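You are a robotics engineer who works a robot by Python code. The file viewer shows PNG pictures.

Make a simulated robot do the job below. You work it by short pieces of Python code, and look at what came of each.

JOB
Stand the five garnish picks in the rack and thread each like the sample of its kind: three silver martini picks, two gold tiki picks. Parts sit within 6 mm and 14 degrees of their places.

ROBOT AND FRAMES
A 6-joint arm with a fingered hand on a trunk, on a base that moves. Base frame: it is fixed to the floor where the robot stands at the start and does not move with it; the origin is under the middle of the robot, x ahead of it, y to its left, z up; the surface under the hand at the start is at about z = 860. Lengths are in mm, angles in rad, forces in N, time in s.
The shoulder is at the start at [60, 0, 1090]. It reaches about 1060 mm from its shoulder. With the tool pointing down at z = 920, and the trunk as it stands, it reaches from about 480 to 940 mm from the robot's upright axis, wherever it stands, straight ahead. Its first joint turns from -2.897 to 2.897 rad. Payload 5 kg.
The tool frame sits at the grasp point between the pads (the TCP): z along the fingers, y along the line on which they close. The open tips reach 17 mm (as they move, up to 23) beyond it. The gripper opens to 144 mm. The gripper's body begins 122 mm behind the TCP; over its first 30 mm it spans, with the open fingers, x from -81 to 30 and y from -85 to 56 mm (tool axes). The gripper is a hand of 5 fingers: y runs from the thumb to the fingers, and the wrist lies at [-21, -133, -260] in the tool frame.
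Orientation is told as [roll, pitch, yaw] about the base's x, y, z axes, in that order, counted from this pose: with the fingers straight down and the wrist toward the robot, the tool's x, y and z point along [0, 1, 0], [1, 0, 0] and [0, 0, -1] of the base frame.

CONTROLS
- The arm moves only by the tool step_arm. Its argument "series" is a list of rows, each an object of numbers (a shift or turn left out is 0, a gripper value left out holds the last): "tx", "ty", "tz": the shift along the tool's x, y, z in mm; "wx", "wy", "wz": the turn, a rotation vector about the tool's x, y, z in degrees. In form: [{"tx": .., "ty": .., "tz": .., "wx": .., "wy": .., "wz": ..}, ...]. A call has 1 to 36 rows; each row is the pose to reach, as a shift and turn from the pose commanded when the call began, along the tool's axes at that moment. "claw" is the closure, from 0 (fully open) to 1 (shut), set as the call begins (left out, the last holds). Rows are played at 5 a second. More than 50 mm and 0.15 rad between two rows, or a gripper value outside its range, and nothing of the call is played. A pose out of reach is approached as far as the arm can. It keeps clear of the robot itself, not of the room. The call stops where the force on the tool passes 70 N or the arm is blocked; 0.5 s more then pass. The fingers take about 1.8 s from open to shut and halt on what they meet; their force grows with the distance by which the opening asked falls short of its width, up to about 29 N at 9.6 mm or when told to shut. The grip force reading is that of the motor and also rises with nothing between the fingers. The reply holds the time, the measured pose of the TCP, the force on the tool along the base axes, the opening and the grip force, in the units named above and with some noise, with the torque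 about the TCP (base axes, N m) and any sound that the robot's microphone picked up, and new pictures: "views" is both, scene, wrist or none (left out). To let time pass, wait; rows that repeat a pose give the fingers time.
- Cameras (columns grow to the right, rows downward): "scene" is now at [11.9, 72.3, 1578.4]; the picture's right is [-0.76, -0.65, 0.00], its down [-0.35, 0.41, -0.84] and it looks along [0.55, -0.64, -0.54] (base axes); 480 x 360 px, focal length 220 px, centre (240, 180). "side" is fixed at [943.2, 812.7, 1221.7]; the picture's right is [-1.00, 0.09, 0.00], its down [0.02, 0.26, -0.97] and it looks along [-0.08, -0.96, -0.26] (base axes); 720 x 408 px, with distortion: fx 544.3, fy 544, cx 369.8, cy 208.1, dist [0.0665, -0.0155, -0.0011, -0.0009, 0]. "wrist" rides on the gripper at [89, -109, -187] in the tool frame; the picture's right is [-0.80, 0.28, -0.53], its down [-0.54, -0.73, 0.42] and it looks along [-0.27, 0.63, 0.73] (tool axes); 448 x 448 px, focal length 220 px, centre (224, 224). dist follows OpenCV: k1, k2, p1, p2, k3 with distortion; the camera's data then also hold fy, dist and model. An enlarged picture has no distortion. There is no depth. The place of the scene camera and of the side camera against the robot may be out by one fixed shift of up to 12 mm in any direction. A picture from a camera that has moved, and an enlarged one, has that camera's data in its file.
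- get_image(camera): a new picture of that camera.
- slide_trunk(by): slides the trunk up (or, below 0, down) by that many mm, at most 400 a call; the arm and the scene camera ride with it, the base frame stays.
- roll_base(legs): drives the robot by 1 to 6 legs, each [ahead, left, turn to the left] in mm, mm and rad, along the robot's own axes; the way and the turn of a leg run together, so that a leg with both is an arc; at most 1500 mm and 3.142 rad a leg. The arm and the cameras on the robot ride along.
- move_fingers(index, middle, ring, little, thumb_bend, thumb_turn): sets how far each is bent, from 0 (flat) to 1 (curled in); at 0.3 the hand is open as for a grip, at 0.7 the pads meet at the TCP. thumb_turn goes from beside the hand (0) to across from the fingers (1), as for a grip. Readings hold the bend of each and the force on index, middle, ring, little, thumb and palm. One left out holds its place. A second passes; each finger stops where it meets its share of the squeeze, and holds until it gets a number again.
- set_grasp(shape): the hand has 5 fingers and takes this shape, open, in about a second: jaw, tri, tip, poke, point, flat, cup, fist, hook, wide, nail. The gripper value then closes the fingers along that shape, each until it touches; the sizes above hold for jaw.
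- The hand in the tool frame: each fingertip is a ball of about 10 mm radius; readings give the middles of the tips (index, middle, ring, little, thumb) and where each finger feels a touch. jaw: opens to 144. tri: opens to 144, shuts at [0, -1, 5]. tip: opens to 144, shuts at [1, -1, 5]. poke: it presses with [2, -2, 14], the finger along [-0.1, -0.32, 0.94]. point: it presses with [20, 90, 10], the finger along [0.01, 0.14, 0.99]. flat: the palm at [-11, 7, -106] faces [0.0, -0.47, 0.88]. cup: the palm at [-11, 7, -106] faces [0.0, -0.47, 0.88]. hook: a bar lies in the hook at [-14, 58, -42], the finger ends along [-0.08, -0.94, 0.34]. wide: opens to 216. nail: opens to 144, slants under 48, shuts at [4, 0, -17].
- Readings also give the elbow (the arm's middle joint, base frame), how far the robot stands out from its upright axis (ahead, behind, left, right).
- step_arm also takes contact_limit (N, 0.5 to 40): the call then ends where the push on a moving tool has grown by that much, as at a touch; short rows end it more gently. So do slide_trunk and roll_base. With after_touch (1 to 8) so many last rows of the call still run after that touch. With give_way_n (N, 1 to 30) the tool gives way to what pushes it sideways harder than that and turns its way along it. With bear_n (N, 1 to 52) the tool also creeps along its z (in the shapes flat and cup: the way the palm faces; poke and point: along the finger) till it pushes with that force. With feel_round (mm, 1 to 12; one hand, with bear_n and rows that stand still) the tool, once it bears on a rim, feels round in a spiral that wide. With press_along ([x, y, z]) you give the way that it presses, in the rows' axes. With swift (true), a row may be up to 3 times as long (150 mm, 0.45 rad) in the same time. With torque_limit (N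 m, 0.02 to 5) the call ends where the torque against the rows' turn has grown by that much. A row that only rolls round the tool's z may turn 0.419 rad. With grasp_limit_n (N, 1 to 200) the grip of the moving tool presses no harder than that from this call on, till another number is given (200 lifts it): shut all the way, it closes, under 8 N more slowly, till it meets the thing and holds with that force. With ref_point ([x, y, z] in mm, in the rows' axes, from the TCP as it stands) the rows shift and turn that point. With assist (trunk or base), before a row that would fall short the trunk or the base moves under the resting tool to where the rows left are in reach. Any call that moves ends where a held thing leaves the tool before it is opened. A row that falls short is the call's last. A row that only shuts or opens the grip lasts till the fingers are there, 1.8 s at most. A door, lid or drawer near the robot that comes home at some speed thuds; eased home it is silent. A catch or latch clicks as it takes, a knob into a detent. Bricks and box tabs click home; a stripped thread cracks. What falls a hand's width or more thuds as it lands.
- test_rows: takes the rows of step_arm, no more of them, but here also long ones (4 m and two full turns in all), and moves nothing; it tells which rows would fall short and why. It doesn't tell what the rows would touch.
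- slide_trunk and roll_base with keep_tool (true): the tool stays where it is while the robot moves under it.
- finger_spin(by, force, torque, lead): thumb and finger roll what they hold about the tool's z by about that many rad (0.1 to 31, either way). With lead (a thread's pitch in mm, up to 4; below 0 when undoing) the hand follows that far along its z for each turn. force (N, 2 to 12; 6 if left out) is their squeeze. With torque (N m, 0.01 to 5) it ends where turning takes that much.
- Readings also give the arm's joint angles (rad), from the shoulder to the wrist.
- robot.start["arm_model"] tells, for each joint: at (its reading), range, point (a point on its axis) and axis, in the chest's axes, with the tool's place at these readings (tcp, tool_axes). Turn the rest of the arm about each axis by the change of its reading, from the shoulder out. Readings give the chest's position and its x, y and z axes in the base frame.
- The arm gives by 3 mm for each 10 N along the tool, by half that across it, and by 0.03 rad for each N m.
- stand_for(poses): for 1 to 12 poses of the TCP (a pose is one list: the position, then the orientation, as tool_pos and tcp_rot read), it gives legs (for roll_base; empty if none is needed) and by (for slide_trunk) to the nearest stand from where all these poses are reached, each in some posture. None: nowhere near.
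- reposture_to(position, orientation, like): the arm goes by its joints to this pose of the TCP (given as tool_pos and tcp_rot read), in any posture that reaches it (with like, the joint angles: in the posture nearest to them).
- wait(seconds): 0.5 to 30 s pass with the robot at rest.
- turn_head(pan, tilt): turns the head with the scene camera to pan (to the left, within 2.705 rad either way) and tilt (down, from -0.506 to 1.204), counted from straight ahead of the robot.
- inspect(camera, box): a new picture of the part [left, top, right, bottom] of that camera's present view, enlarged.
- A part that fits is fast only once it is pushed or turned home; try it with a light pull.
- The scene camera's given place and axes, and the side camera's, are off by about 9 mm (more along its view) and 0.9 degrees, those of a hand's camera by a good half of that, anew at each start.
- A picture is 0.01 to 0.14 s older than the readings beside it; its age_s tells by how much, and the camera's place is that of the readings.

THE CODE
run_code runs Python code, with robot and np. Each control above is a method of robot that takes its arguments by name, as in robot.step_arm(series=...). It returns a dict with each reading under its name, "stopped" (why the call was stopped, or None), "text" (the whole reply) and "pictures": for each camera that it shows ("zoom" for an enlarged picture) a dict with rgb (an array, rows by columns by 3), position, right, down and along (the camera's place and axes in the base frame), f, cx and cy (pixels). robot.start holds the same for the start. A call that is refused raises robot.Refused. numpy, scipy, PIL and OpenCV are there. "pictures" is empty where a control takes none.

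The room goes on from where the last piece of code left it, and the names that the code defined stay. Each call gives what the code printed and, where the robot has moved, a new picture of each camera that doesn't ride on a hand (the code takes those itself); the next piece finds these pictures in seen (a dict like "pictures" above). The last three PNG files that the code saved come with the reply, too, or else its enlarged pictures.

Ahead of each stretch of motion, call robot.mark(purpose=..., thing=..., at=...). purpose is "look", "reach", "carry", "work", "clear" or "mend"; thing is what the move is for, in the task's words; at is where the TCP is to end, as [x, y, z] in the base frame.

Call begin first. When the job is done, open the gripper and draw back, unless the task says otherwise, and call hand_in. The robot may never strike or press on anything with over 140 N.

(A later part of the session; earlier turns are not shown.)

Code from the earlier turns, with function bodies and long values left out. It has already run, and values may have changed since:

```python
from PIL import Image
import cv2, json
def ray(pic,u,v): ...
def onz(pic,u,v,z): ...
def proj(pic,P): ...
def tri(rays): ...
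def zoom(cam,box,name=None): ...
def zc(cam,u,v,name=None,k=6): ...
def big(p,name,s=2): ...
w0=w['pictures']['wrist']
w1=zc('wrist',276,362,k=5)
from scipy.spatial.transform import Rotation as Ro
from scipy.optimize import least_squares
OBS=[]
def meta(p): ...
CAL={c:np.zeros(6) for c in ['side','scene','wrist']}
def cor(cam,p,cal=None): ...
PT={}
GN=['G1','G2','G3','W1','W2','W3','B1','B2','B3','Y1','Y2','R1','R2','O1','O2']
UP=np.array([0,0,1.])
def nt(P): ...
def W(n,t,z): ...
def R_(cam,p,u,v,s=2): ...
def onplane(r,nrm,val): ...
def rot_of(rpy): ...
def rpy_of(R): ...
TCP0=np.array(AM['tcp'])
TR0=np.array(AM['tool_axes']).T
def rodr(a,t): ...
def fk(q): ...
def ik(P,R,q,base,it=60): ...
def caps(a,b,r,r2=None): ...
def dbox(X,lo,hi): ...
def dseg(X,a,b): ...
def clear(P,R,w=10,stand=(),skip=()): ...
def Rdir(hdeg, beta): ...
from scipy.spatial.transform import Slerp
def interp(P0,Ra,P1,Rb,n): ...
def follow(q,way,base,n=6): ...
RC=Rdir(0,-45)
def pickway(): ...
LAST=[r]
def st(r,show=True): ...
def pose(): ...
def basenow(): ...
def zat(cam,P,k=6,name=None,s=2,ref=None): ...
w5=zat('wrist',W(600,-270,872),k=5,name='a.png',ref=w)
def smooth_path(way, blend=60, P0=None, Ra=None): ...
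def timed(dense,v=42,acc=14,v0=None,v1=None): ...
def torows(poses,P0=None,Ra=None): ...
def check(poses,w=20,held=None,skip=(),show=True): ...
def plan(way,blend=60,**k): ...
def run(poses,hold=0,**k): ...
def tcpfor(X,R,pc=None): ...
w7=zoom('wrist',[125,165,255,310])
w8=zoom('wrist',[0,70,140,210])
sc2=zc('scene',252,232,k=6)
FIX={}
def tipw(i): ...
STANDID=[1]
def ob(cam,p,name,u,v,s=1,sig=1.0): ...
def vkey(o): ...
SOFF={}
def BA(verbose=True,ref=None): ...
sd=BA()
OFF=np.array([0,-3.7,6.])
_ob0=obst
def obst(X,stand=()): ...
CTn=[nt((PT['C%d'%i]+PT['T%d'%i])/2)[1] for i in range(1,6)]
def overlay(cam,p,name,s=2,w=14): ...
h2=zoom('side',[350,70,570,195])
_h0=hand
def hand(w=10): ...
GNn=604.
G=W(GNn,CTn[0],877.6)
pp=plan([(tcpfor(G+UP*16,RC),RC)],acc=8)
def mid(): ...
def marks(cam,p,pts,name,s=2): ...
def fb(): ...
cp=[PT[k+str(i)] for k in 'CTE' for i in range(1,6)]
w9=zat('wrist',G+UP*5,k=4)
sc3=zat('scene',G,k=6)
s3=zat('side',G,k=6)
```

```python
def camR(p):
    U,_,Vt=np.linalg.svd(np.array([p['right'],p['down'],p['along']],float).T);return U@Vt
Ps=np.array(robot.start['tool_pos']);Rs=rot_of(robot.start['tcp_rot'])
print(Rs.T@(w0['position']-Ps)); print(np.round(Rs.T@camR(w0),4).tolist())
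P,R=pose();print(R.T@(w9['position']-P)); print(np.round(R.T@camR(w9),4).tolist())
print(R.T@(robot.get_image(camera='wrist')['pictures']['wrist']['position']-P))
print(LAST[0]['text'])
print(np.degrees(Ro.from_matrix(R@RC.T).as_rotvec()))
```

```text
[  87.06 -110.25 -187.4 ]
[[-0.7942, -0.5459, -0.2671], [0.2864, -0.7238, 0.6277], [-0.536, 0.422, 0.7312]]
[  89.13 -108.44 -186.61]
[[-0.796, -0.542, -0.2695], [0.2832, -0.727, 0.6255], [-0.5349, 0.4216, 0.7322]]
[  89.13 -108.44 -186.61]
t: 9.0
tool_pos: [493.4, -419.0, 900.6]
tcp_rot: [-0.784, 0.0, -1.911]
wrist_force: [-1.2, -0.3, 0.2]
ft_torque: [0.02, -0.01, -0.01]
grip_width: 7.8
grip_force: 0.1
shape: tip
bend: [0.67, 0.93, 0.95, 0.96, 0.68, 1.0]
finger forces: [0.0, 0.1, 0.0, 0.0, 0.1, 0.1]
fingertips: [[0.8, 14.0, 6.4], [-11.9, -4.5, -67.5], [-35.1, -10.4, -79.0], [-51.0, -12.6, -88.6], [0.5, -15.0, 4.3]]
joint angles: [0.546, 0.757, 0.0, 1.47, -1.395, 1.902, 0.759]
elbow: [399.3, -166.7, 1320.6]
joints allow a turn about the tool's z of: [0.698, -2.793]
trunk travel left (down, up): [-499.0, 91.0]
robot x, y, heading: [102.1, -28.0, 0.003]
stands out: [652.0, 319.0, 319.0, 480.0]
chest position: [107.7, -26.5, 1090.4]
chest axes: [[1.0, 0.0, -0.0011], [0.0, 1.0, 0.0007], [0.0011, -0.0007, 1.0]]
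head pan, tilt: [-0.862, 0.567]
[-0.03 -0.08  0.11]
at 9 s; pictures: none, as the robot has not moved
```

```python
print(nt(w9['position'])-nt(w7['position']))
r=st(robot.wait(seconds=0.5));print(r['tcp_rot'],r['joint angles'])
w=robot.get_image(camera='wrist')['pictures']['wrist'];print(nt(w['position'])-nt(w7['position']))
P,R=pose();print(R.T@(w['position']-P))
def fkw():
    r=LAST[0];p,R,_,_=fk(np.array(r['joint angles']));A=np.array(r['chest axes']).T;return A@p+r['chest position'],A@R
print(nt(fkw()[0]), torows(pp,P0=W(608.99,-227.18,945.9),Ra=RC))
```

```text
[ -2.61  -2.52 -44.6 ]
t 9.5 stop None ntz [ 605.44 -228.23  899.9 ] F [-0.2, -0.1, -0.2] w 7.8 gf 0.0 ff [0.0, 0.0, 0.0, 0.1, 0.0, 0.1] tips [0.8, 14.0, 6.4] [0.5, -15.0, 4.3] {}
[-0.784, 0.0, -1.911] [0.546, 0.756, 0.0, 1.473, -1.393, 1.902, 0.761]
[ -2.75  -1.83 -45.1 ]
[  88.84 -108.16 -186.6 ]
[ 605.   -228.03  901.2 ] [{'tx': 3.019, 'ty': 0.261, 'tz': 3.286, 'wx': -0.069, 'wy': 0.125, 'wz': -0.069}, {'tx': 10.8, 'ty': 0.945, 'tz': 11.766, 'wx': -0.051, 'wy': 0.092, 'wz': -0.051}, {'tx': 22.155, 'ty': 1.943, 'tz': 24.142, 'wx': -0.025, 'wy': 0.045, 'wz': -0.025}, {'tx': 29.937, 'ty': 2.627, 'tz': 32.622, 'wx': -0.007, 'wy': 0.013, 'wz': -0.007}, {'tx': 32.953, 'ty': 2.892, 'tz': 35.91, 'wx': 0.0, 'wy': -0.0, 'wz': 0.0}]
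at 10 s; pictures: scene, side
```

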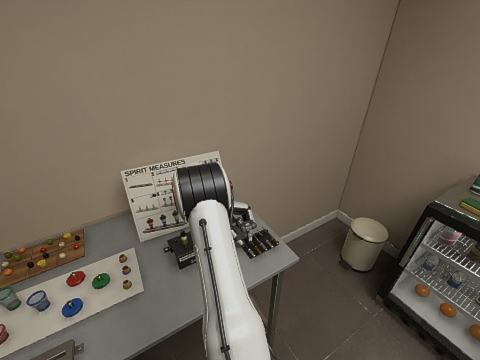

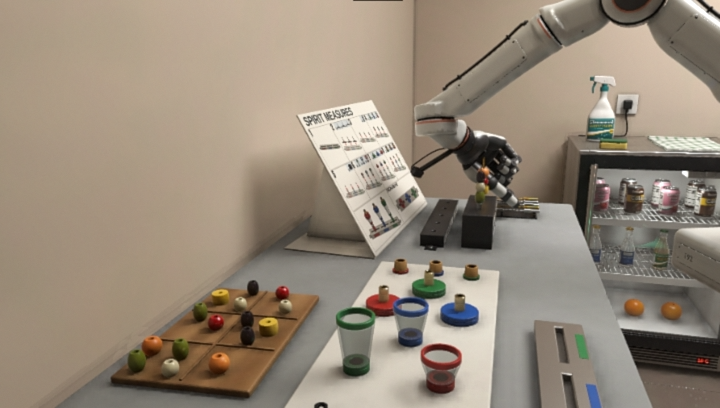

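```python
t=robot.test_rows(series=[dict(tx=0)]);print(t)
print([tipw(i) for i in range(5)])
A=np.array(robot.start['chest axes']).T
Rt=A@TR0;Pt=A@TCP0+robot.start['chest position']
HE_t=Rt.T@(w0['position']-Pt);U,_,Vt=np.linalg.svd(Rt.T@camR(w0));HE_R=U@Vt;print(HE_t)
def campose(p=None):
    p=p or robot.get_image(camera='wrist')['pictures']['wrist']
    R=camR(p)@HE_R.T;return p['position']-R@HE_t,R
Pc,Rc_=campose();P,R=pose();print(nt(Pc),nt(P),np.degrees(Ro.from_matrix(Rc_@R.T).as_rotvec()))
print([Pc+Rc_@np.array(x) for x in LAST[0]['fingertips']])
print(nt(campose(w7)[0]),nt(campose(w9)[0]),campose(w5)[0])
```

```text
{'stopped': None, 'text': 'every row is in reach\nfingertips at the last pose, as now bent (base frame): [[485.0, -431.0, 894.0], [532.0, -427.0, 955.0], [526.0, -420.0, 980.0], [522.0, -416.0, 997.0], [496.0, -404.0, 896.0]]', 'every row is in reach': '', 'fingertips at the last pose, as now bent (base frame)': [[485.0, -431.0, 894.0], [532.0, -427.0, 955.0], [526.0, -420.0, 980.0], [522.0, -416.0, 997.0], [496.0, -404.0, 896.0]], 'pictures': {}}
[array([ 485.4 , -429.98,  894.8 ]), array([ 532.29, -426.95,  956.1 ]), array([ 526.43, -418.62,  980.62]), array([ 522.94, -415.05,  998.65]), array([ 496.28, -403.06,  896.5 ])]
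[  88.51 -109.51 -186.84]
[ 605.36 -229.42  899.65] [ 605.44 -228.23  899.9 ] [-0.13  0.02 -0.09]
[array([ 484.91, -431.07,  894.58]), array([ 531.82, -427.98,  955.85]), array([ 525.97, -419.58,  980.36]), array([ 522.5 , -415.97,  998.38]), array([ 495.82, -404.17,  896.22])]
[ 608.27 -227.52  944.18] [ 605.37 -229.95  900.27] [ 548.87 -166.03 1125.89]
at 10 s; pictures: scene, side
```

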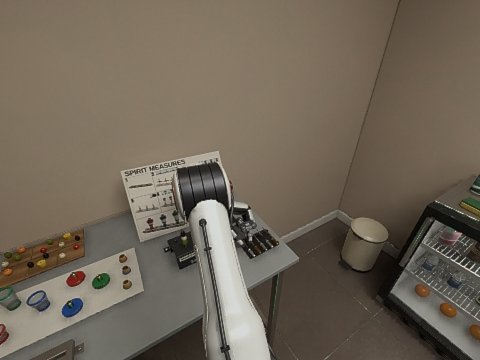

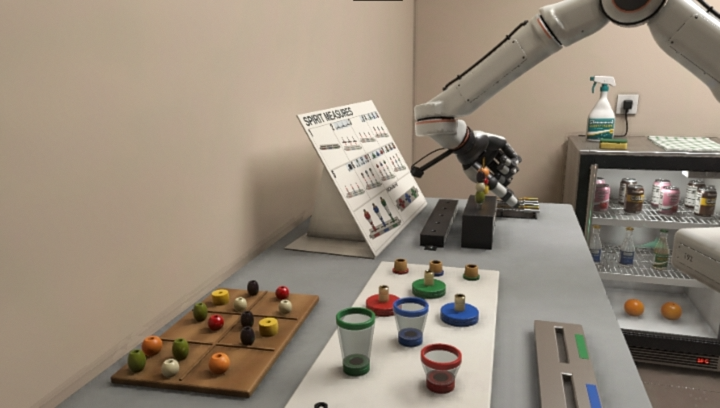

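```python
import time
KEY='fingertips at the last pose, as now bent (base frame)'
def getcmd(verbose=True):
    P0,Ra=campose();F=np.array(LAST[0]['fingertips']);A=[];B=[]
    for sh in [(0.13,0.27,0.41),(120.4,0.6,0.7),(-120.7,0.1,0.2),(0.3,120.9,0.5),(0.8,-120.4,0.9),(0.5,0.4,-120.3),(0.6,0.8,120.1)]:
        t=robot.test_rows(series=[dict(tx=sh[0],ty=sh[1],tz=sh[2])])
        if KEY in t: A+=list(F+sh);B+=t[KEY]
    A=np.array(A);B=np.array(B);R=Ro.align_vectors(B-B.mean(0),A-A.mean(0))[0].as_matrix();P=B.mean(0)-R@A.mean(0)
    if verbose: print('cmd',nt(P),'minus cam',nt(P-P0),np.degrees(Ro.from_matrix(R@Ra.T).as_rotvec()),'res',np.abs(A@R.T+P-B).max(),len(A))
    return P,R
t0=time.time();CMD=list(getcmd());print(time.time()-t0)
```

```text
cmd [ 604.97 -229.2   899.12] minus cam [-0.38  0.22 -0.52] [ 0.16  0.11 -0.  ] res 1.236089120000031 35
2.316249370574951
at 10 s; pictures: scene, side
```

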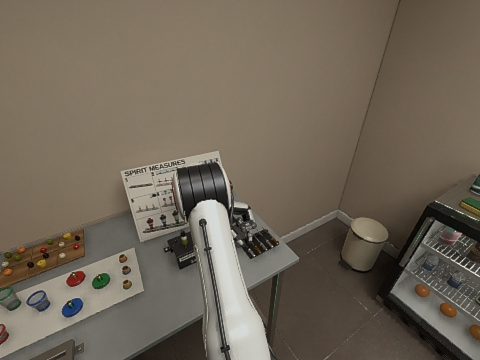

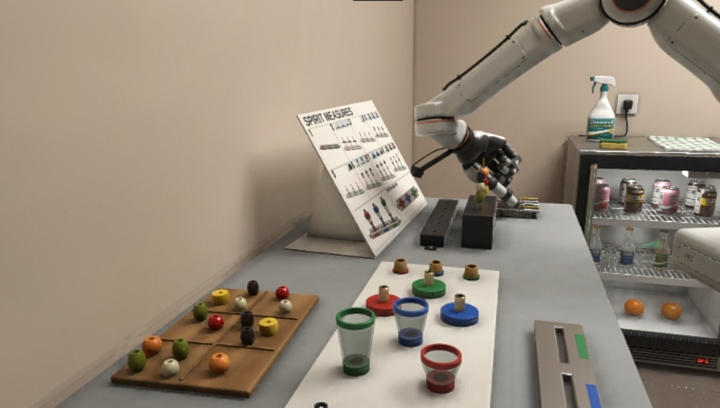

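```python
Pq,Rq=campose(w7);FIX['i1']=Pq+Rq@np.array([1.3,15.1,5.0]);FIX['th1']=Pq+Rq@np.array([-0.3,-17.6,4.0])
Pq,Rq=campose(w9);FIX['i2']=Pq+Rq@np.array([0.8,14.0,6.4])
ob('wrist',w9,'T1',293,185,2);ob('wrist',w9,'T2',384,14,2);ob('wrist',w9,'C4',631,110,2,1.5);ob('wrist',w9,'i2',569,378,2,1.5)
for i,uv in enumerate([(868,717),(979,661),(1086,605),(1189,552),(1291,501)]): ob('scene',sc3,'E%d'%(i+1),*uv,3,1)
ob('scene',sc3,'T4',906,237,3);ob('scene',sc3,'T5',1003,194,3);ob('scene',sc3,'i2',784,455,3)
sd=BA()
for n in sorted(PT):
    if n not in GN: print(n,nt(PT[n]),sd.get(n))
CUR=list(campose())
def pose(): return CUR[0].copy(),CUR[1].copy()
def upd(): CUR[:]=campose()
def smooth_path(way,blend=60,P0=None,Ra=None,_f=smooth_path):
    if P0 is None: P0,Ra=CMD
    return _f(way,blend,P0,Ra)
def torows(poses,P0=None,Ra=None,_f=torows):
    if P0 is None: P0,Ra=CMD
    return _f(poses,P0,Ra)
def run(poses,hold=0,show=True,**k):
    poses=list(poses)+[poses[-1]]*hold
    r=st(robot.step_arm(series=torows(poses),**k),show);upd()
    if r['stopped'] or any(x in k for x in ('bear_n','give_way_n','feel_round','assist')): CMD[:]=getcmd(show)
    else: CMD[:]=[poses[-1][0].copy(),poses[-1][1].copy()]
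    if show: print('  cam-tcp',nt(CUR[0]),'err',nt(CUR[0]-CMD[0]),np.degrees(Ro.from_matrix(CUR[1]@CMD[1].T).as_rotvec()),'mid',nt(mid()))
    for l in r['text'].split('\n'):
        if any(x in l for x in ('leant','sound','heard','left the','short','bump')): print('  !!',l)
    return r
```

```text
side [ 4.   -1.83 10.62] [ 0.17 -0.1   0.67] sd [3.02 2.28 4.56]
scene [-0.22 10.75  5.85] [-0.04 -0.1   0.91] sd [2.9  3.49 2.63]
wrist [ 8.56 -1.32 -2.57] [-0.14 -0.27  0.05] sd [0.57 0.49 1.  ]
stands [[-0.23  0.83 -0.4 ]] rms 0.350358681923518 []
C1 [ 577.49 -229.27  877.1 ] [0.52 0.5  0.54]
C2 [ 577.49 -257.56  877.16] [0.54 0.54 0.54]
C3 [ 577.25 -285.64  877.15] [0.57 0.59 0.54]
C4 [ 577.14 -313.92  877.16] [0.6  0.57 0.53]
C5 [ 577.07 -341.58  877.16] [0.64 0.7  0.55]
E1 [ 545.62 -230.01  876.47] [0.52 0.8  1.02]
E2 [ 545.7  -258.1   876.45] [0.54 0.86 1.02]
E3 [ 545.86 -286.23  876.46] [0.55 0.92 1.02]
E4 [ 545.87 -314.22  876.48] [0.67 1.04 1.03]
E5 [ 545.69 -342.22  876.48] [0.7  1.12 1.03]
H1 [759.94   4.96 885.21] [0.71 0.76 0.72]
H2 [759.95 -54.96 885.24] [0.68 0.63 0.72]
H4 [ 759.99 -174.83  885.24] [0.74 0.55 0.72]
H5 [ 760.   -234.73  885.21] [0.81 0.66 0.7 ]
T1 [ 656.71 -229.7   876.67] [0.59 0.41 0.52]
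T2 [ 656.56 -257.92  876.7 ] [0.56 0.44 0.51]
T3 [ 656.63 -285.9   876.67] [0.64 0.57 0.53]
T4 [ 656.66 -313.9   876.68] [0.63 0.6  0.52]
T5 [ 656.43 -341.84  876.73] [0.68 0.66 0.53]
bolt [760.23  47.07 865.37] [0.79 0.85 0.86]
crc [ 549.85 -216.32  861.48] [0.55 0.89 1.03]
mtip [ 671.05  -13.85 1022.89] [0.53 0.59 0.79]
at 10 s; pictures: none, as the robot has not moved
```

```python
PC=np.array([0.65,-0.2,5.3])
CTn=[nt((PT['C%d'%i]+PT['T%d'%i])/2)[1] for i in range(1,6)];CZ=876.9
G=W(GNn,CTn[0],CZ)
pp=plan([(tcpfor(G+UP*12,RC),RC,3),(tcpfor(G,RC),RC)],v=5,acc=4)
r=run(pp,contact_limit=4)
print(nt(tipw(0)),nt(tipw(4)))
cp=[PT[k+str(i)] for k in 'CTE' for i in range(1,6)]
w9=zat('wrist',G+UP*5,k=4);marks('wrist',w9,cp+fb(),'a.png')
sc3=zat('scene',G,k=6);marks('scene',sc3,cp+fb(),'b.png',2)
s3=zat('side',G,k=6);marks('side',s3,cp+fb(),'c.png')
```

```text
t 10.9 stop None ntz [ 608.1  -230.04  880.4 ] F [-0.1, -0.1, -0.4] w 7.8 gf 0.0 ff [0.0, 0.1, 0.1, 0.0, 0.0, 0.0] tips [0.8, 14.0, 6.4] [0.5, -15.0, 4.3] {}
  cam-tcp [ 608.76 -231.    881.2 ] err [ 1.48 -1.31  0.09] [-0.03  0.    0.09] mid [ 605.41 -231.23  876.91]
[ 604.83 -245.01  876.11] [ 606.05 -216.01  877.79]
at 11 s; pictures: scene, side, a.png, b.png, c.png
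```

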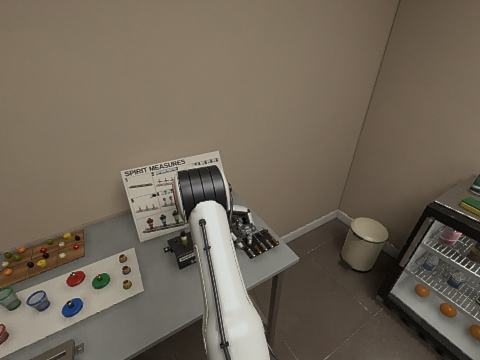

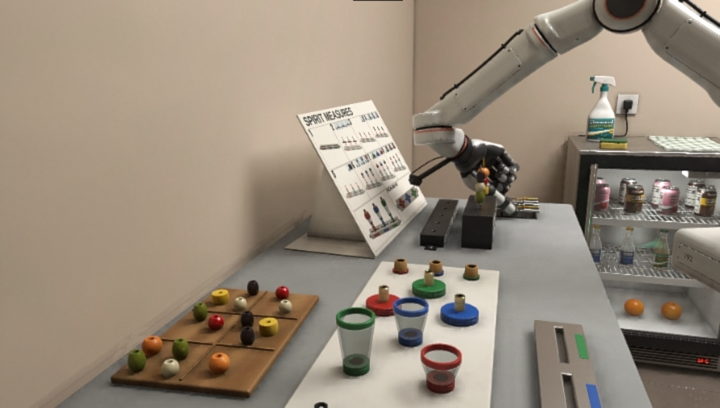

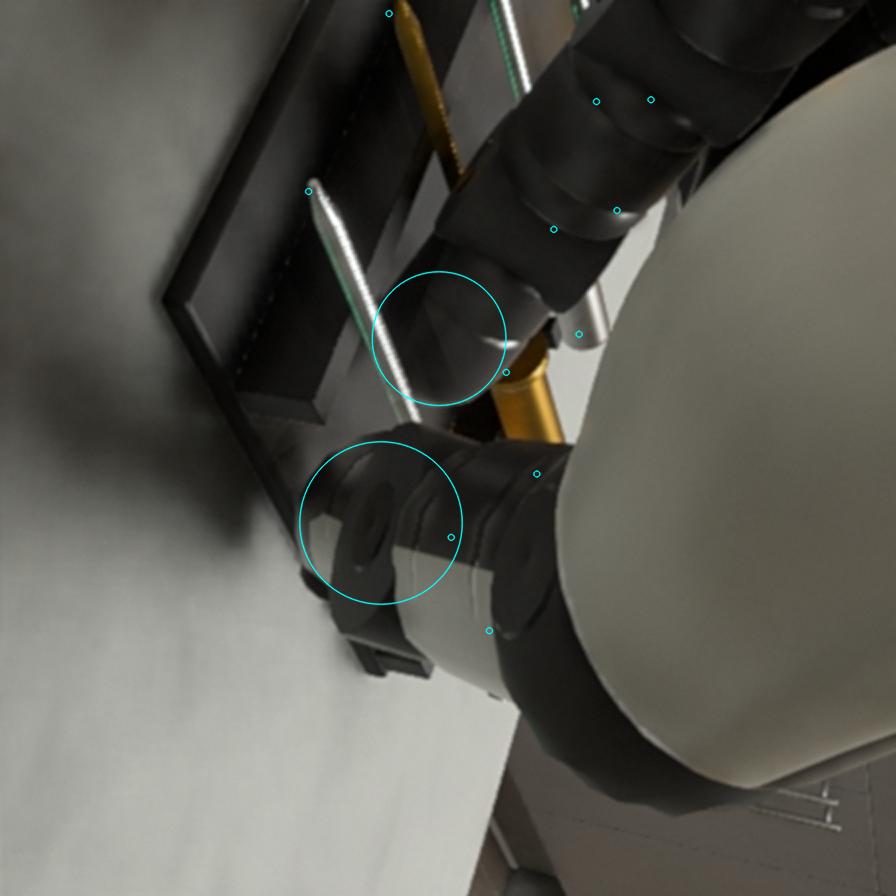

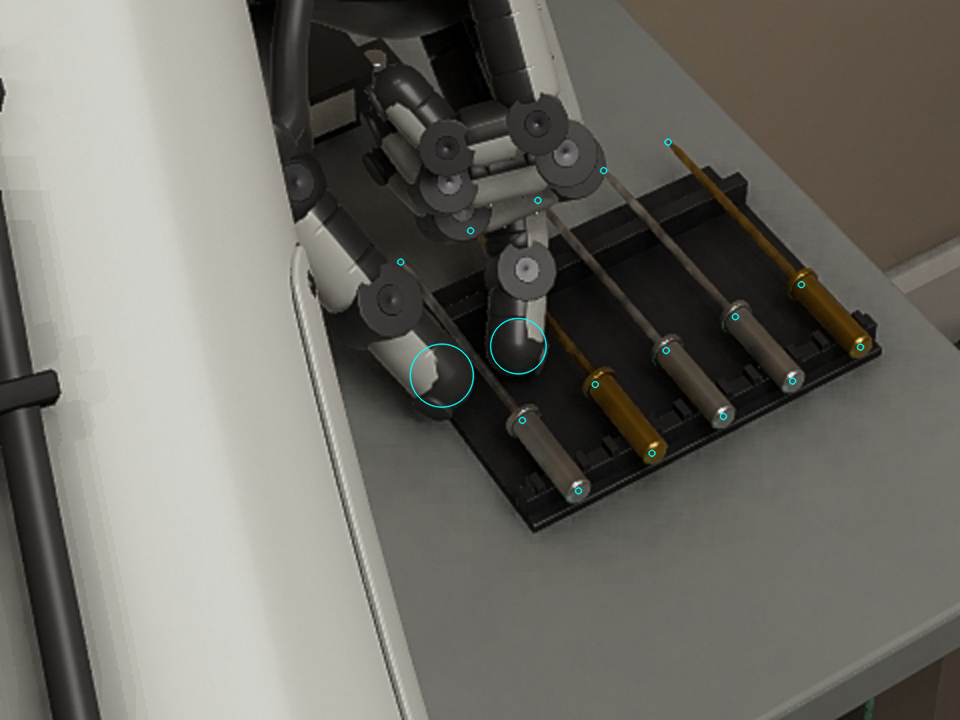

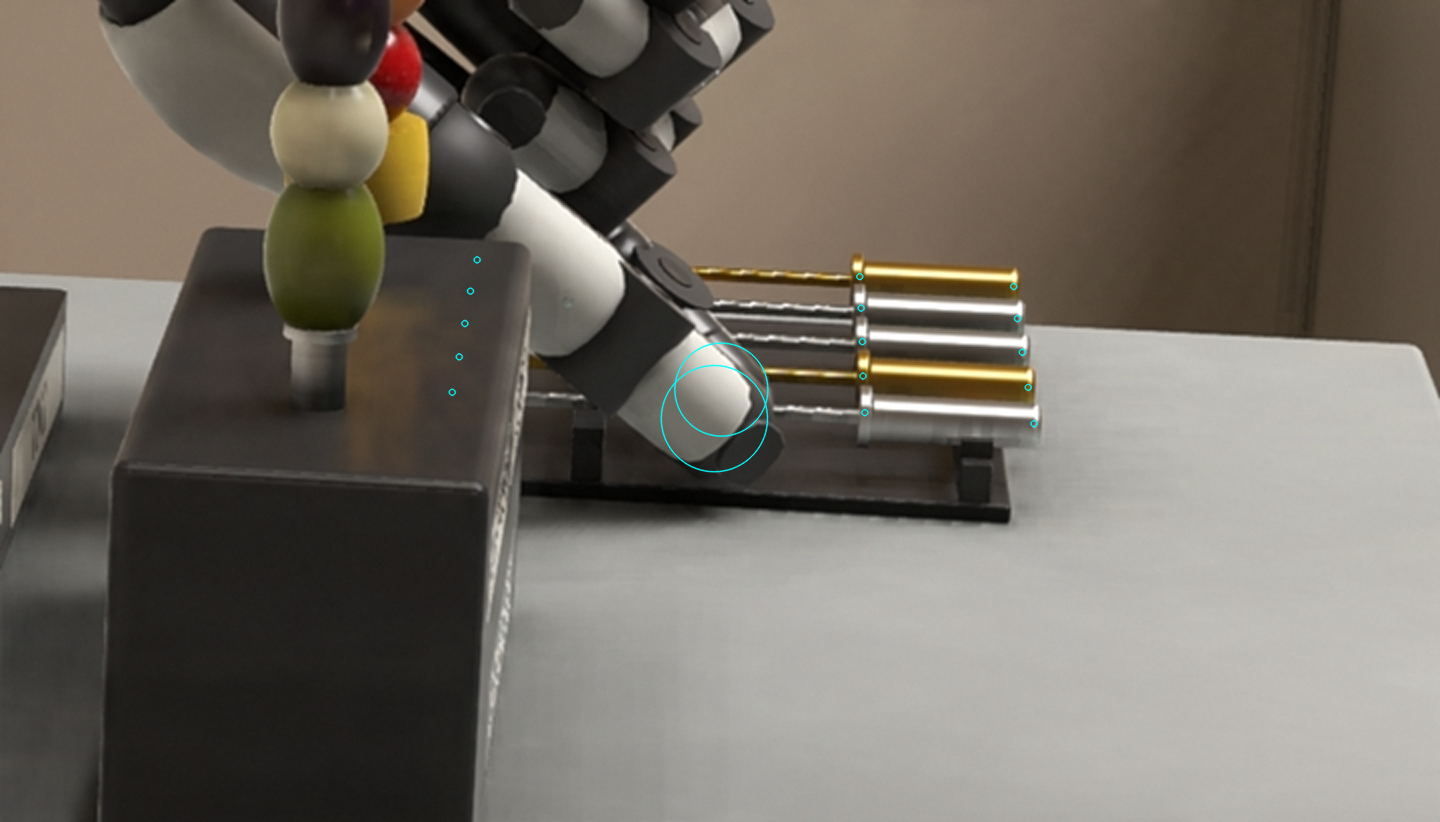

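```python
r=run([tuple(CMD)],claw=1.0,grasp_limit_n=10);print(r['text'])
w9=zat('wrist',G+UP*5,k=4);marks('wrist',w9,cp+fb(),'a.png')
sc3=zat('scene',G,k=6);marks('scene',sc3,cp+fb(),'b.png',2)
s3=zat('side',G,k=6);marks('side',s3,cp+fb(),'c.png')
```

```text
t 12.2 stop None ntz [ 607.88 -230.01  880.4 ] F [-0.8, 0.6, -0.2] w 0.2 gf 4.3 ff [3.2, 0.0, 0.0, 0.0, 3.2, 0.0] tips [1.6, 10.8, 5.8] [-0.4, -10.0, 3.4] {'touch': [[1.7, 1.6, 4.9], None, None, None, [1.3, -1.3, 5.1]]}
  cam-tcp [ 608.55 -230.96  881.25] err [ 1.26 -1.27  0.14] [-0.02 -0.01  0.09] mid [ 605.72 -231.89  877.5 ]
t: 12.2
tool_pos: [495.5, -420.6, 880.4]
tcp_rot: [-0.784, 0.0, -1.911]
wrist_force: [-0.8, 0.6, -0.2]
mean force: [0.16, 0.11, 0.34]
ft_torque: [0.01, -0.01, -0.01]
grip_width: 0.2
grip_force: 4.3
shape: tip
bend: [0.69, 0.97, 0.99, 1.0, 0.7, 1.0]
finger forces: [3.2, 0.0, 0.0, 0.0, 3.2, 0.0]
fingertips: [[1.6, 10.8, 5.8], [-12.4, -4.6, -75.3], [-35.3, -10.2, -87.7], [-50.6, -9.8, -95.1], [-0.4, -10.0, 3.4]]
touch: [[1.7, 1.6, 4.9], -, -, -, [1.3, -1.3, 5.1]]
joint angles: [0.546, 0.796, 0.0, 1.457, -1.382, 1.88, 0.789]
elbow: [402.4, -170.7, 1308.4]
joints allow a turn about the tool's z of: [0.698, -2.967]
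trunk travel left (down, up): [-499.0, 91.0]
robot x, y, heading: [102.1, -28.0, 0.003]
stands out: [656.0, 319.0, 319.0, 481.0]
chest position: [107.8, -26.6, 1090.4]
chest axes: [[1.0, 0.0, -0.0011], [0.0, 1.0, 0.0007], [0.0011, -0.0007, 1.0]]
head pan, tilt: [-0.862, 0.567]
at 12 s; pictures: scene, side, a.png, b.png, c.png
```

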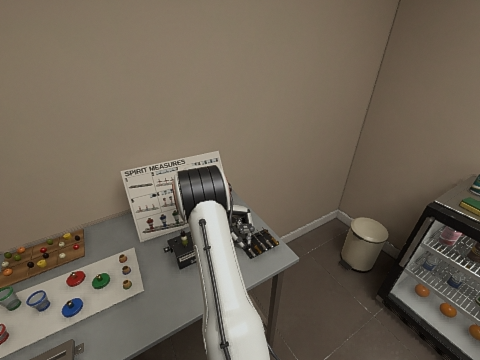

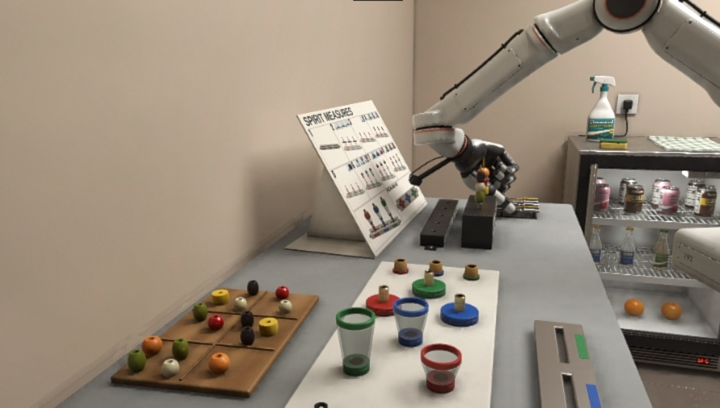

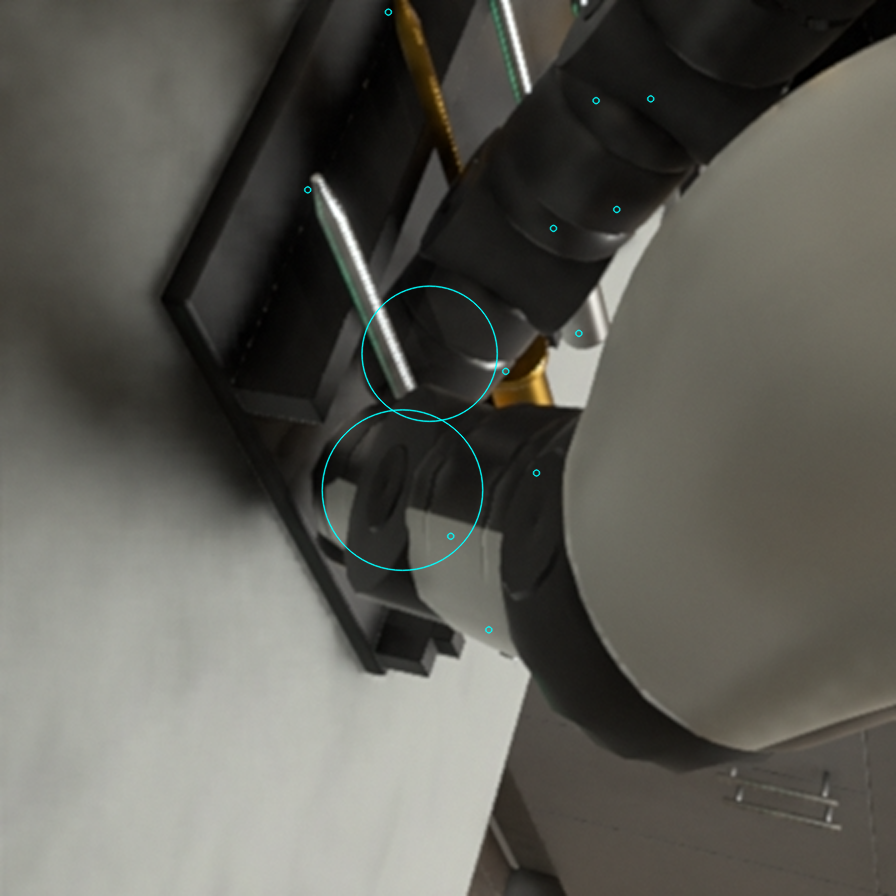

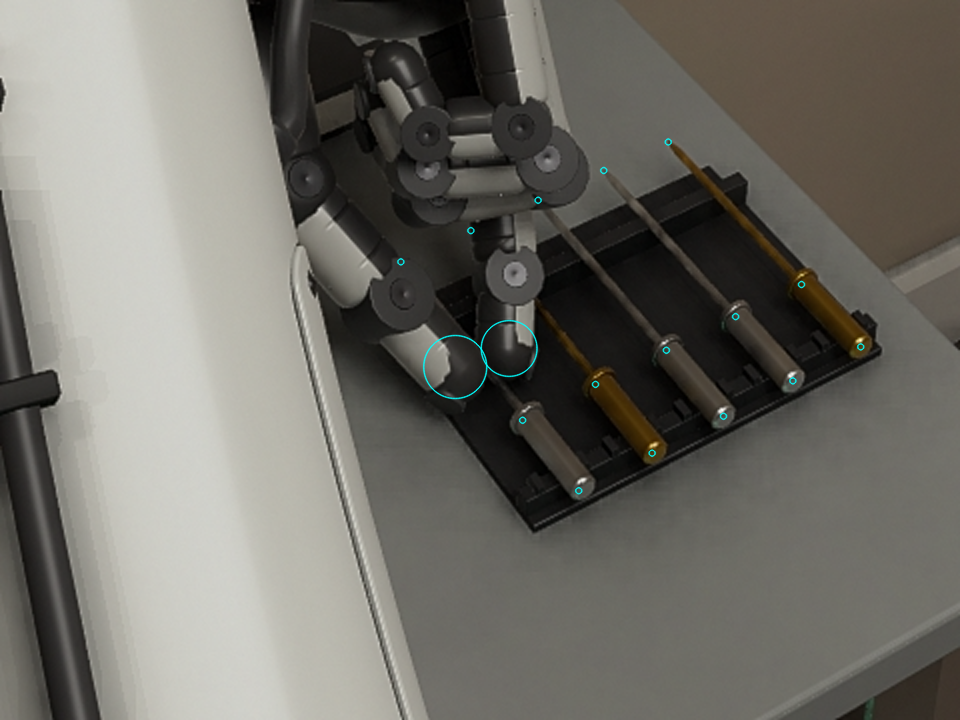

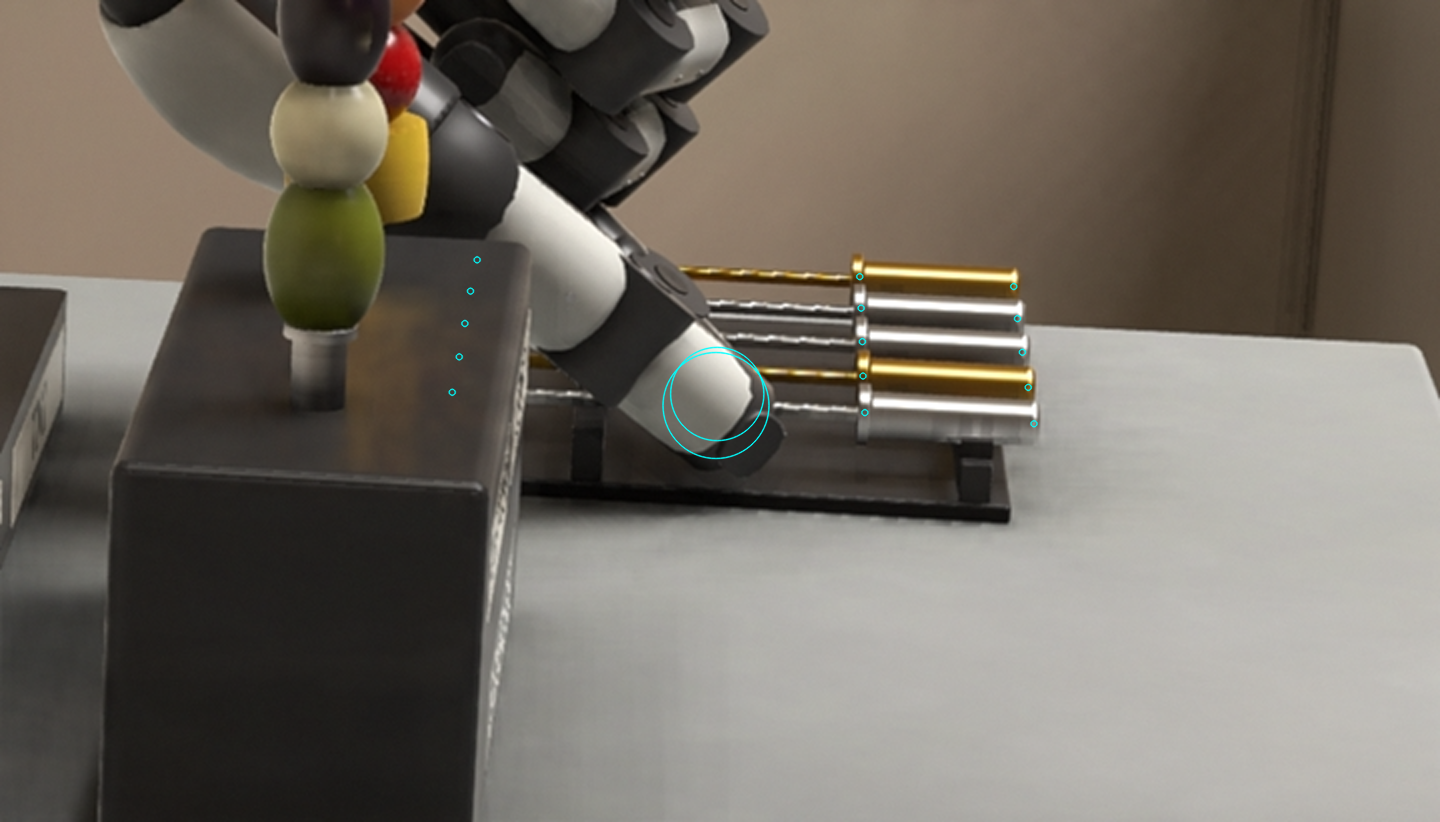

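```python
STANDPOSE={}
robot.mark(purpose='carry',thing='silver martini pick',at=tcpfor(W(760,5,925),Rdir(101,45)).tolist())
pp=plan([(CMD[0]+UP*45,RC)],v=14,acc=6)
r=run(pp)
w9=zat('wrist',mid(),k=3);marks('wrist',w9,fb(),'a.png')
sc3=zat('scene',mid(),k=6);marks('scene',sc3,cp+fb(),'b.png',2)
s3=zat('side',mid(),k=6);marks('side',s3,cp+fb(),'c.png')
```

```text
t 13.8 stop None ntz [ 608.1  -228.55  926.7 ] F [0.0, 0.0, 0.3] w 0.1 gf 4.8 ff [3.6, 0.0, 0.0, 0.0, 3.6, 0.1] tips [1.6, 10.8, 5.8] [-0.4, -10.0, 3.4] {'touch': [[0.9, 1.6, 4.4], None, None, None, [1.0, -1.7, 5.7]]}
  cam-tcp [ 608.01 -230.05  927.23] err [ 0.72 -0.36  1.12] [-0.19 -0.15 -0.03] mid [ 605.18 -230.98  923.46]
at 14 s; pictures: scene, side, a.png, b.png, c.png
```

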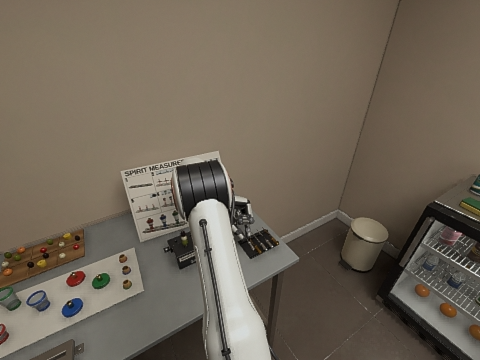

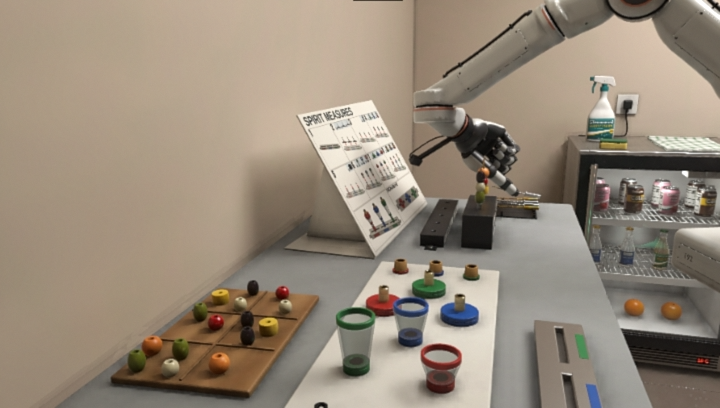

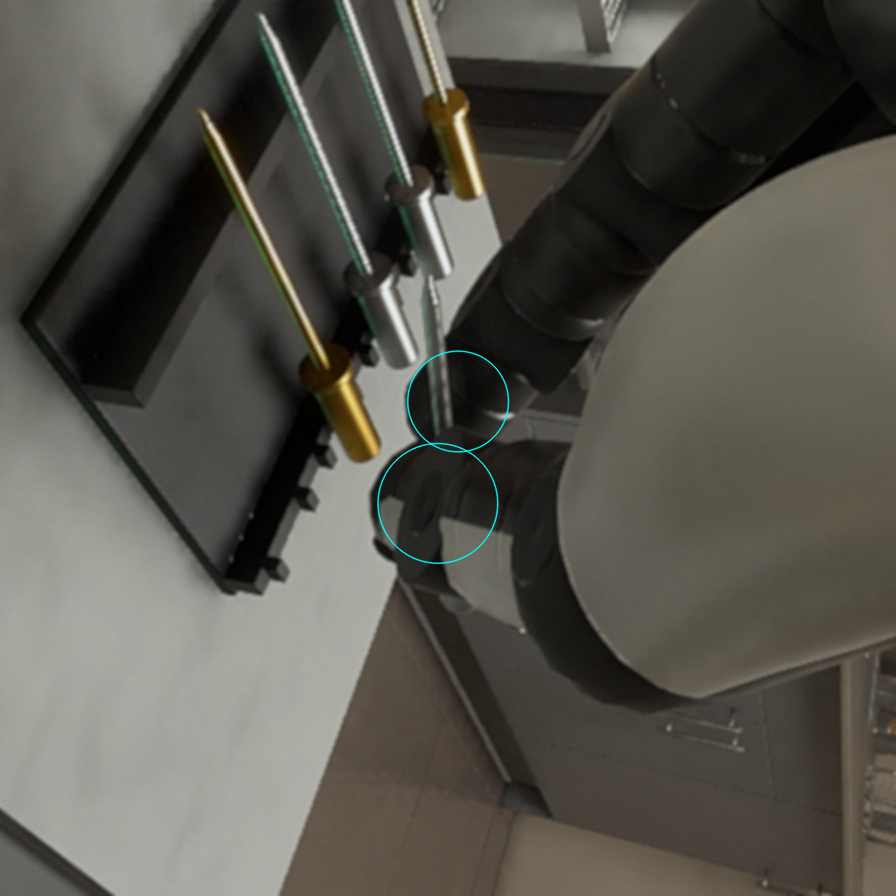

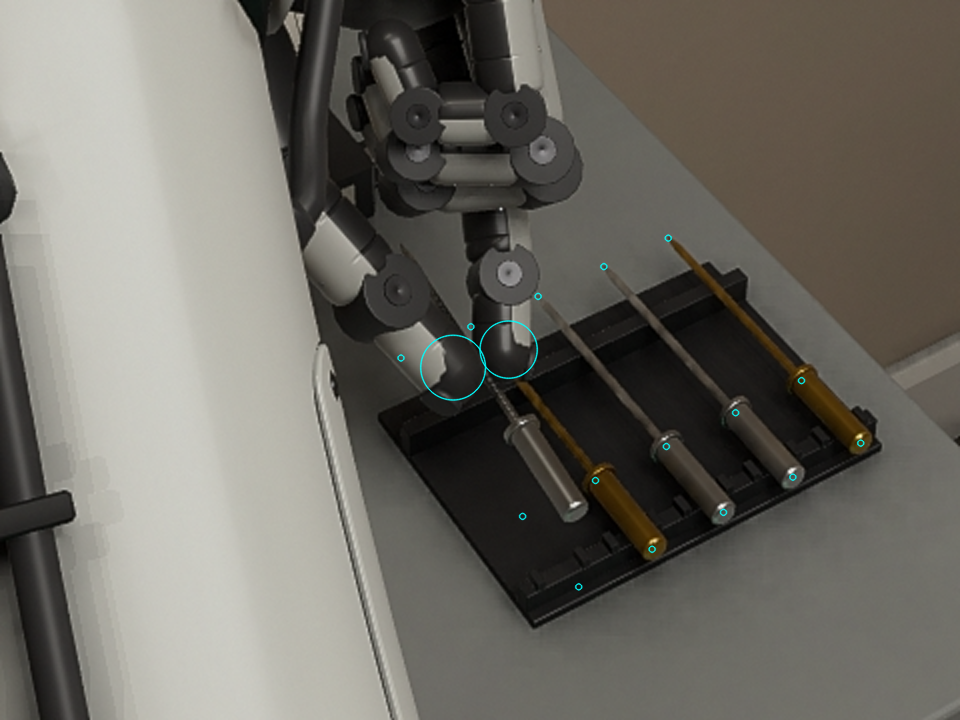

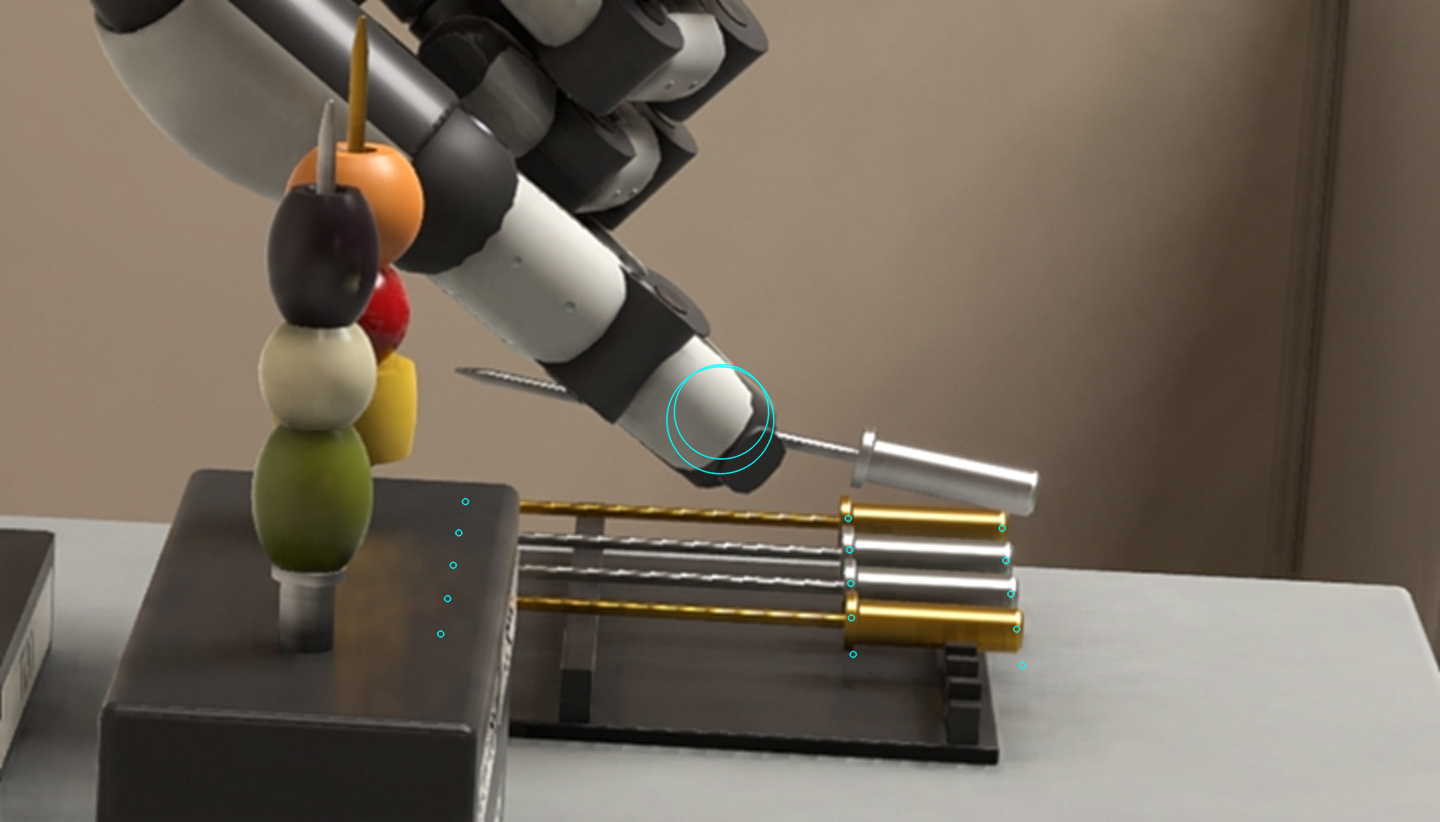

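```python
def totool(X): P,R=pose();return R.T@(X-P)
Tp,e1=tri([R_('side',s3,455,370),R_('scene',sc3,402,245)]);Ep,e2=tri([R_('side',s3,1033,493),R_('scene',sc3,575,511)]);Cp,e3=tri([R_('side',s3,866,458),R_('scene',sc3,522,430)])
print(nt(Tp),nt(Cp),nt(Ep),e1,e2,e3);print(totool(Tp),totool(Cp),totool(Ep),np.linalg.norm(Tp-Ep))
a_t=totool(Tp)-totool(Ep);a_t/=np.linalg.norm(a_t);print(a_t,np.degrees(np.arctan2(a_t[0],-a_t[2])))
HP=[W(760,4.96-59.93*k,885.2) for k in range(5)]
def heldpick(E,a): return np.array(caps(E+a*5,E+a*30,6)+caps(E+a*34,E+a*110,2)[::4])
Et=totool(Ep);HELD=heldpick(Et,a_t)
def upright(Rg,a):
    v=Rg@a;ax=np.cross(v,UP);return Ro.from_rotvec(ax/np.linalg.norm(ax)*np.arcsin(np.linalg.norm(ax))).as_matrix()@Rg
RP=upright(Rdir(100,36),a_t)
Rm=Slerp([0,1],Ro.from_matrix([RC,RP]))
way=[(W(625,-235,1010),Rm(.2).as_matrix()),(W(745,-150,1040),Rm(.85).as_matrix()),(HP[0]+UP*50-RP@Et,RP,25),(HP[0]+UP*14-RP@Et,RP)]
pp=plan(way,v=36,acc=10,v1=6)
check(pp,w=3,held=HELD)
print(clear(HP[0]-UP*19-RP@Et,RP,w=14)[:3])
print(robot.test_rows(series=torows(pp))['text'])
```

```text
[ 656.22 -230.94  930.16] [ 577.65 -229.    916.96] [ 546.19 -228.42  911.66] [0.09502082782899761, 0.09502082782885936] [0.36753728968537247, 0.3675372896851517] [0.37552517226154253, 0.375525172261567]
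[ 32.15   0.87 -36.05] [-14.31  -1.06  28.68] [-32.9   -1.63  54.6 ] 111.60169649372304
[ 0.58  0.02 -0.81] 35.66091228899605
rows 25 ikerr 0.0 sv 97 dj 0.18 clear [(34.8, 'thumb', 'sm', 24), (35.3, 'thumb', 'sm', 23)] held [(12.2, 'rack', 24), (16.2, 'rack', 23), (26.1, 'rack', 22)] q [ 0.77  0.47  1.79  0.85  1.1  -1.44]
[(20.7, 'thumb', 'st'), (21.9, 'thumb', 'block'), (25.1, 'wrist', 'st')]
every row is in reach
fingertips at the last pose, as now bent (base frame): [[728.0, -252.0, 959.0], [703.0, -310.0, 1020.0], [695.0, -333.0, 1015.0], [691.0, -351.0, 1011.0], [708.0, -251.0, 959.0]]
at 14 s; pictures: scene, side
```

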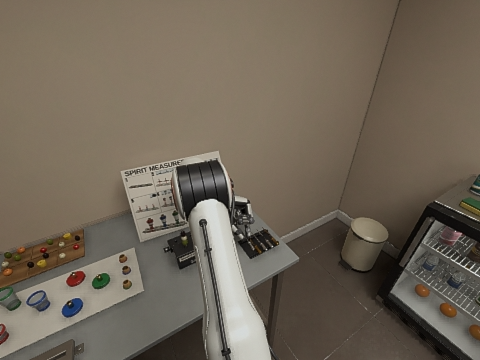

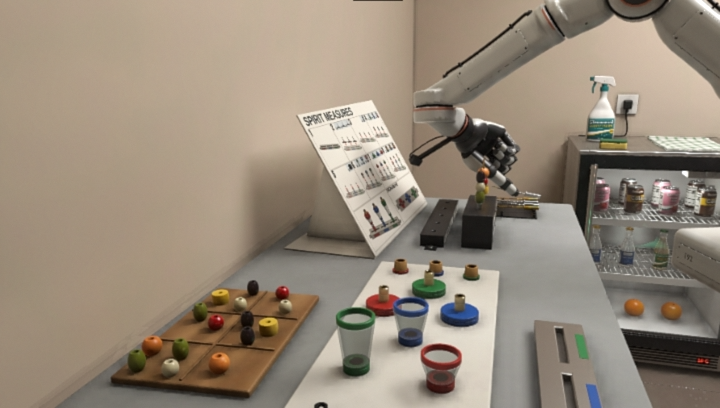

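```python
r=run(pp,hold=1,grasp_limit_n=25)
def pickpts(E,a): P,R=pose();return [P+R@E,P+R@(E+a*32),P+R@(E+a*111.5)]
pts=pickpts(Et,a_t)+[HP[0]]
w9=zat('wrist',HP[0]+UP*55,k=3);marks('wrist',w9,pts,'a.png')
sc3=zat('scene',HP[0]+UP*55,k=6);marks('scene',sc3,pts,'b.png',2)
s3=zat('side',HP[0]+UP*60,k=5);marks('side',s3,pts,'c.png')
```

```text
t 19.8 stop stopped in row 26: the held thing left the tool; the commanded pose is now the measured one ntz [760.87   0.04 962.8 ] F [-0.3, 0.7, -0.6] w 0.1 gf 16.4 ff [0.0, 0.1, 0.0, 0.0, 0.0, 0.0] tips [2.4, 7.2, 5.9] [1.5, -8.4, 4.0] {}
cmd [761.36  -0.12 962.72] minus cam [ 0.29 -0.45 -0.44] [-0.23 -0.02 -0.07] res 1.0743416342000955 35
  cam-tcp [761.06   0.33 963.16] err [-0.29  0.45  0.44] [0.23 0.02 0.07] mid [760.13   4.76 960.25]
  !! stopped in row 26: the held thing left the tool; the commanded pose is now the measured one
at 20 s; pictures: scene, side, a.png, b.png, c.png
```

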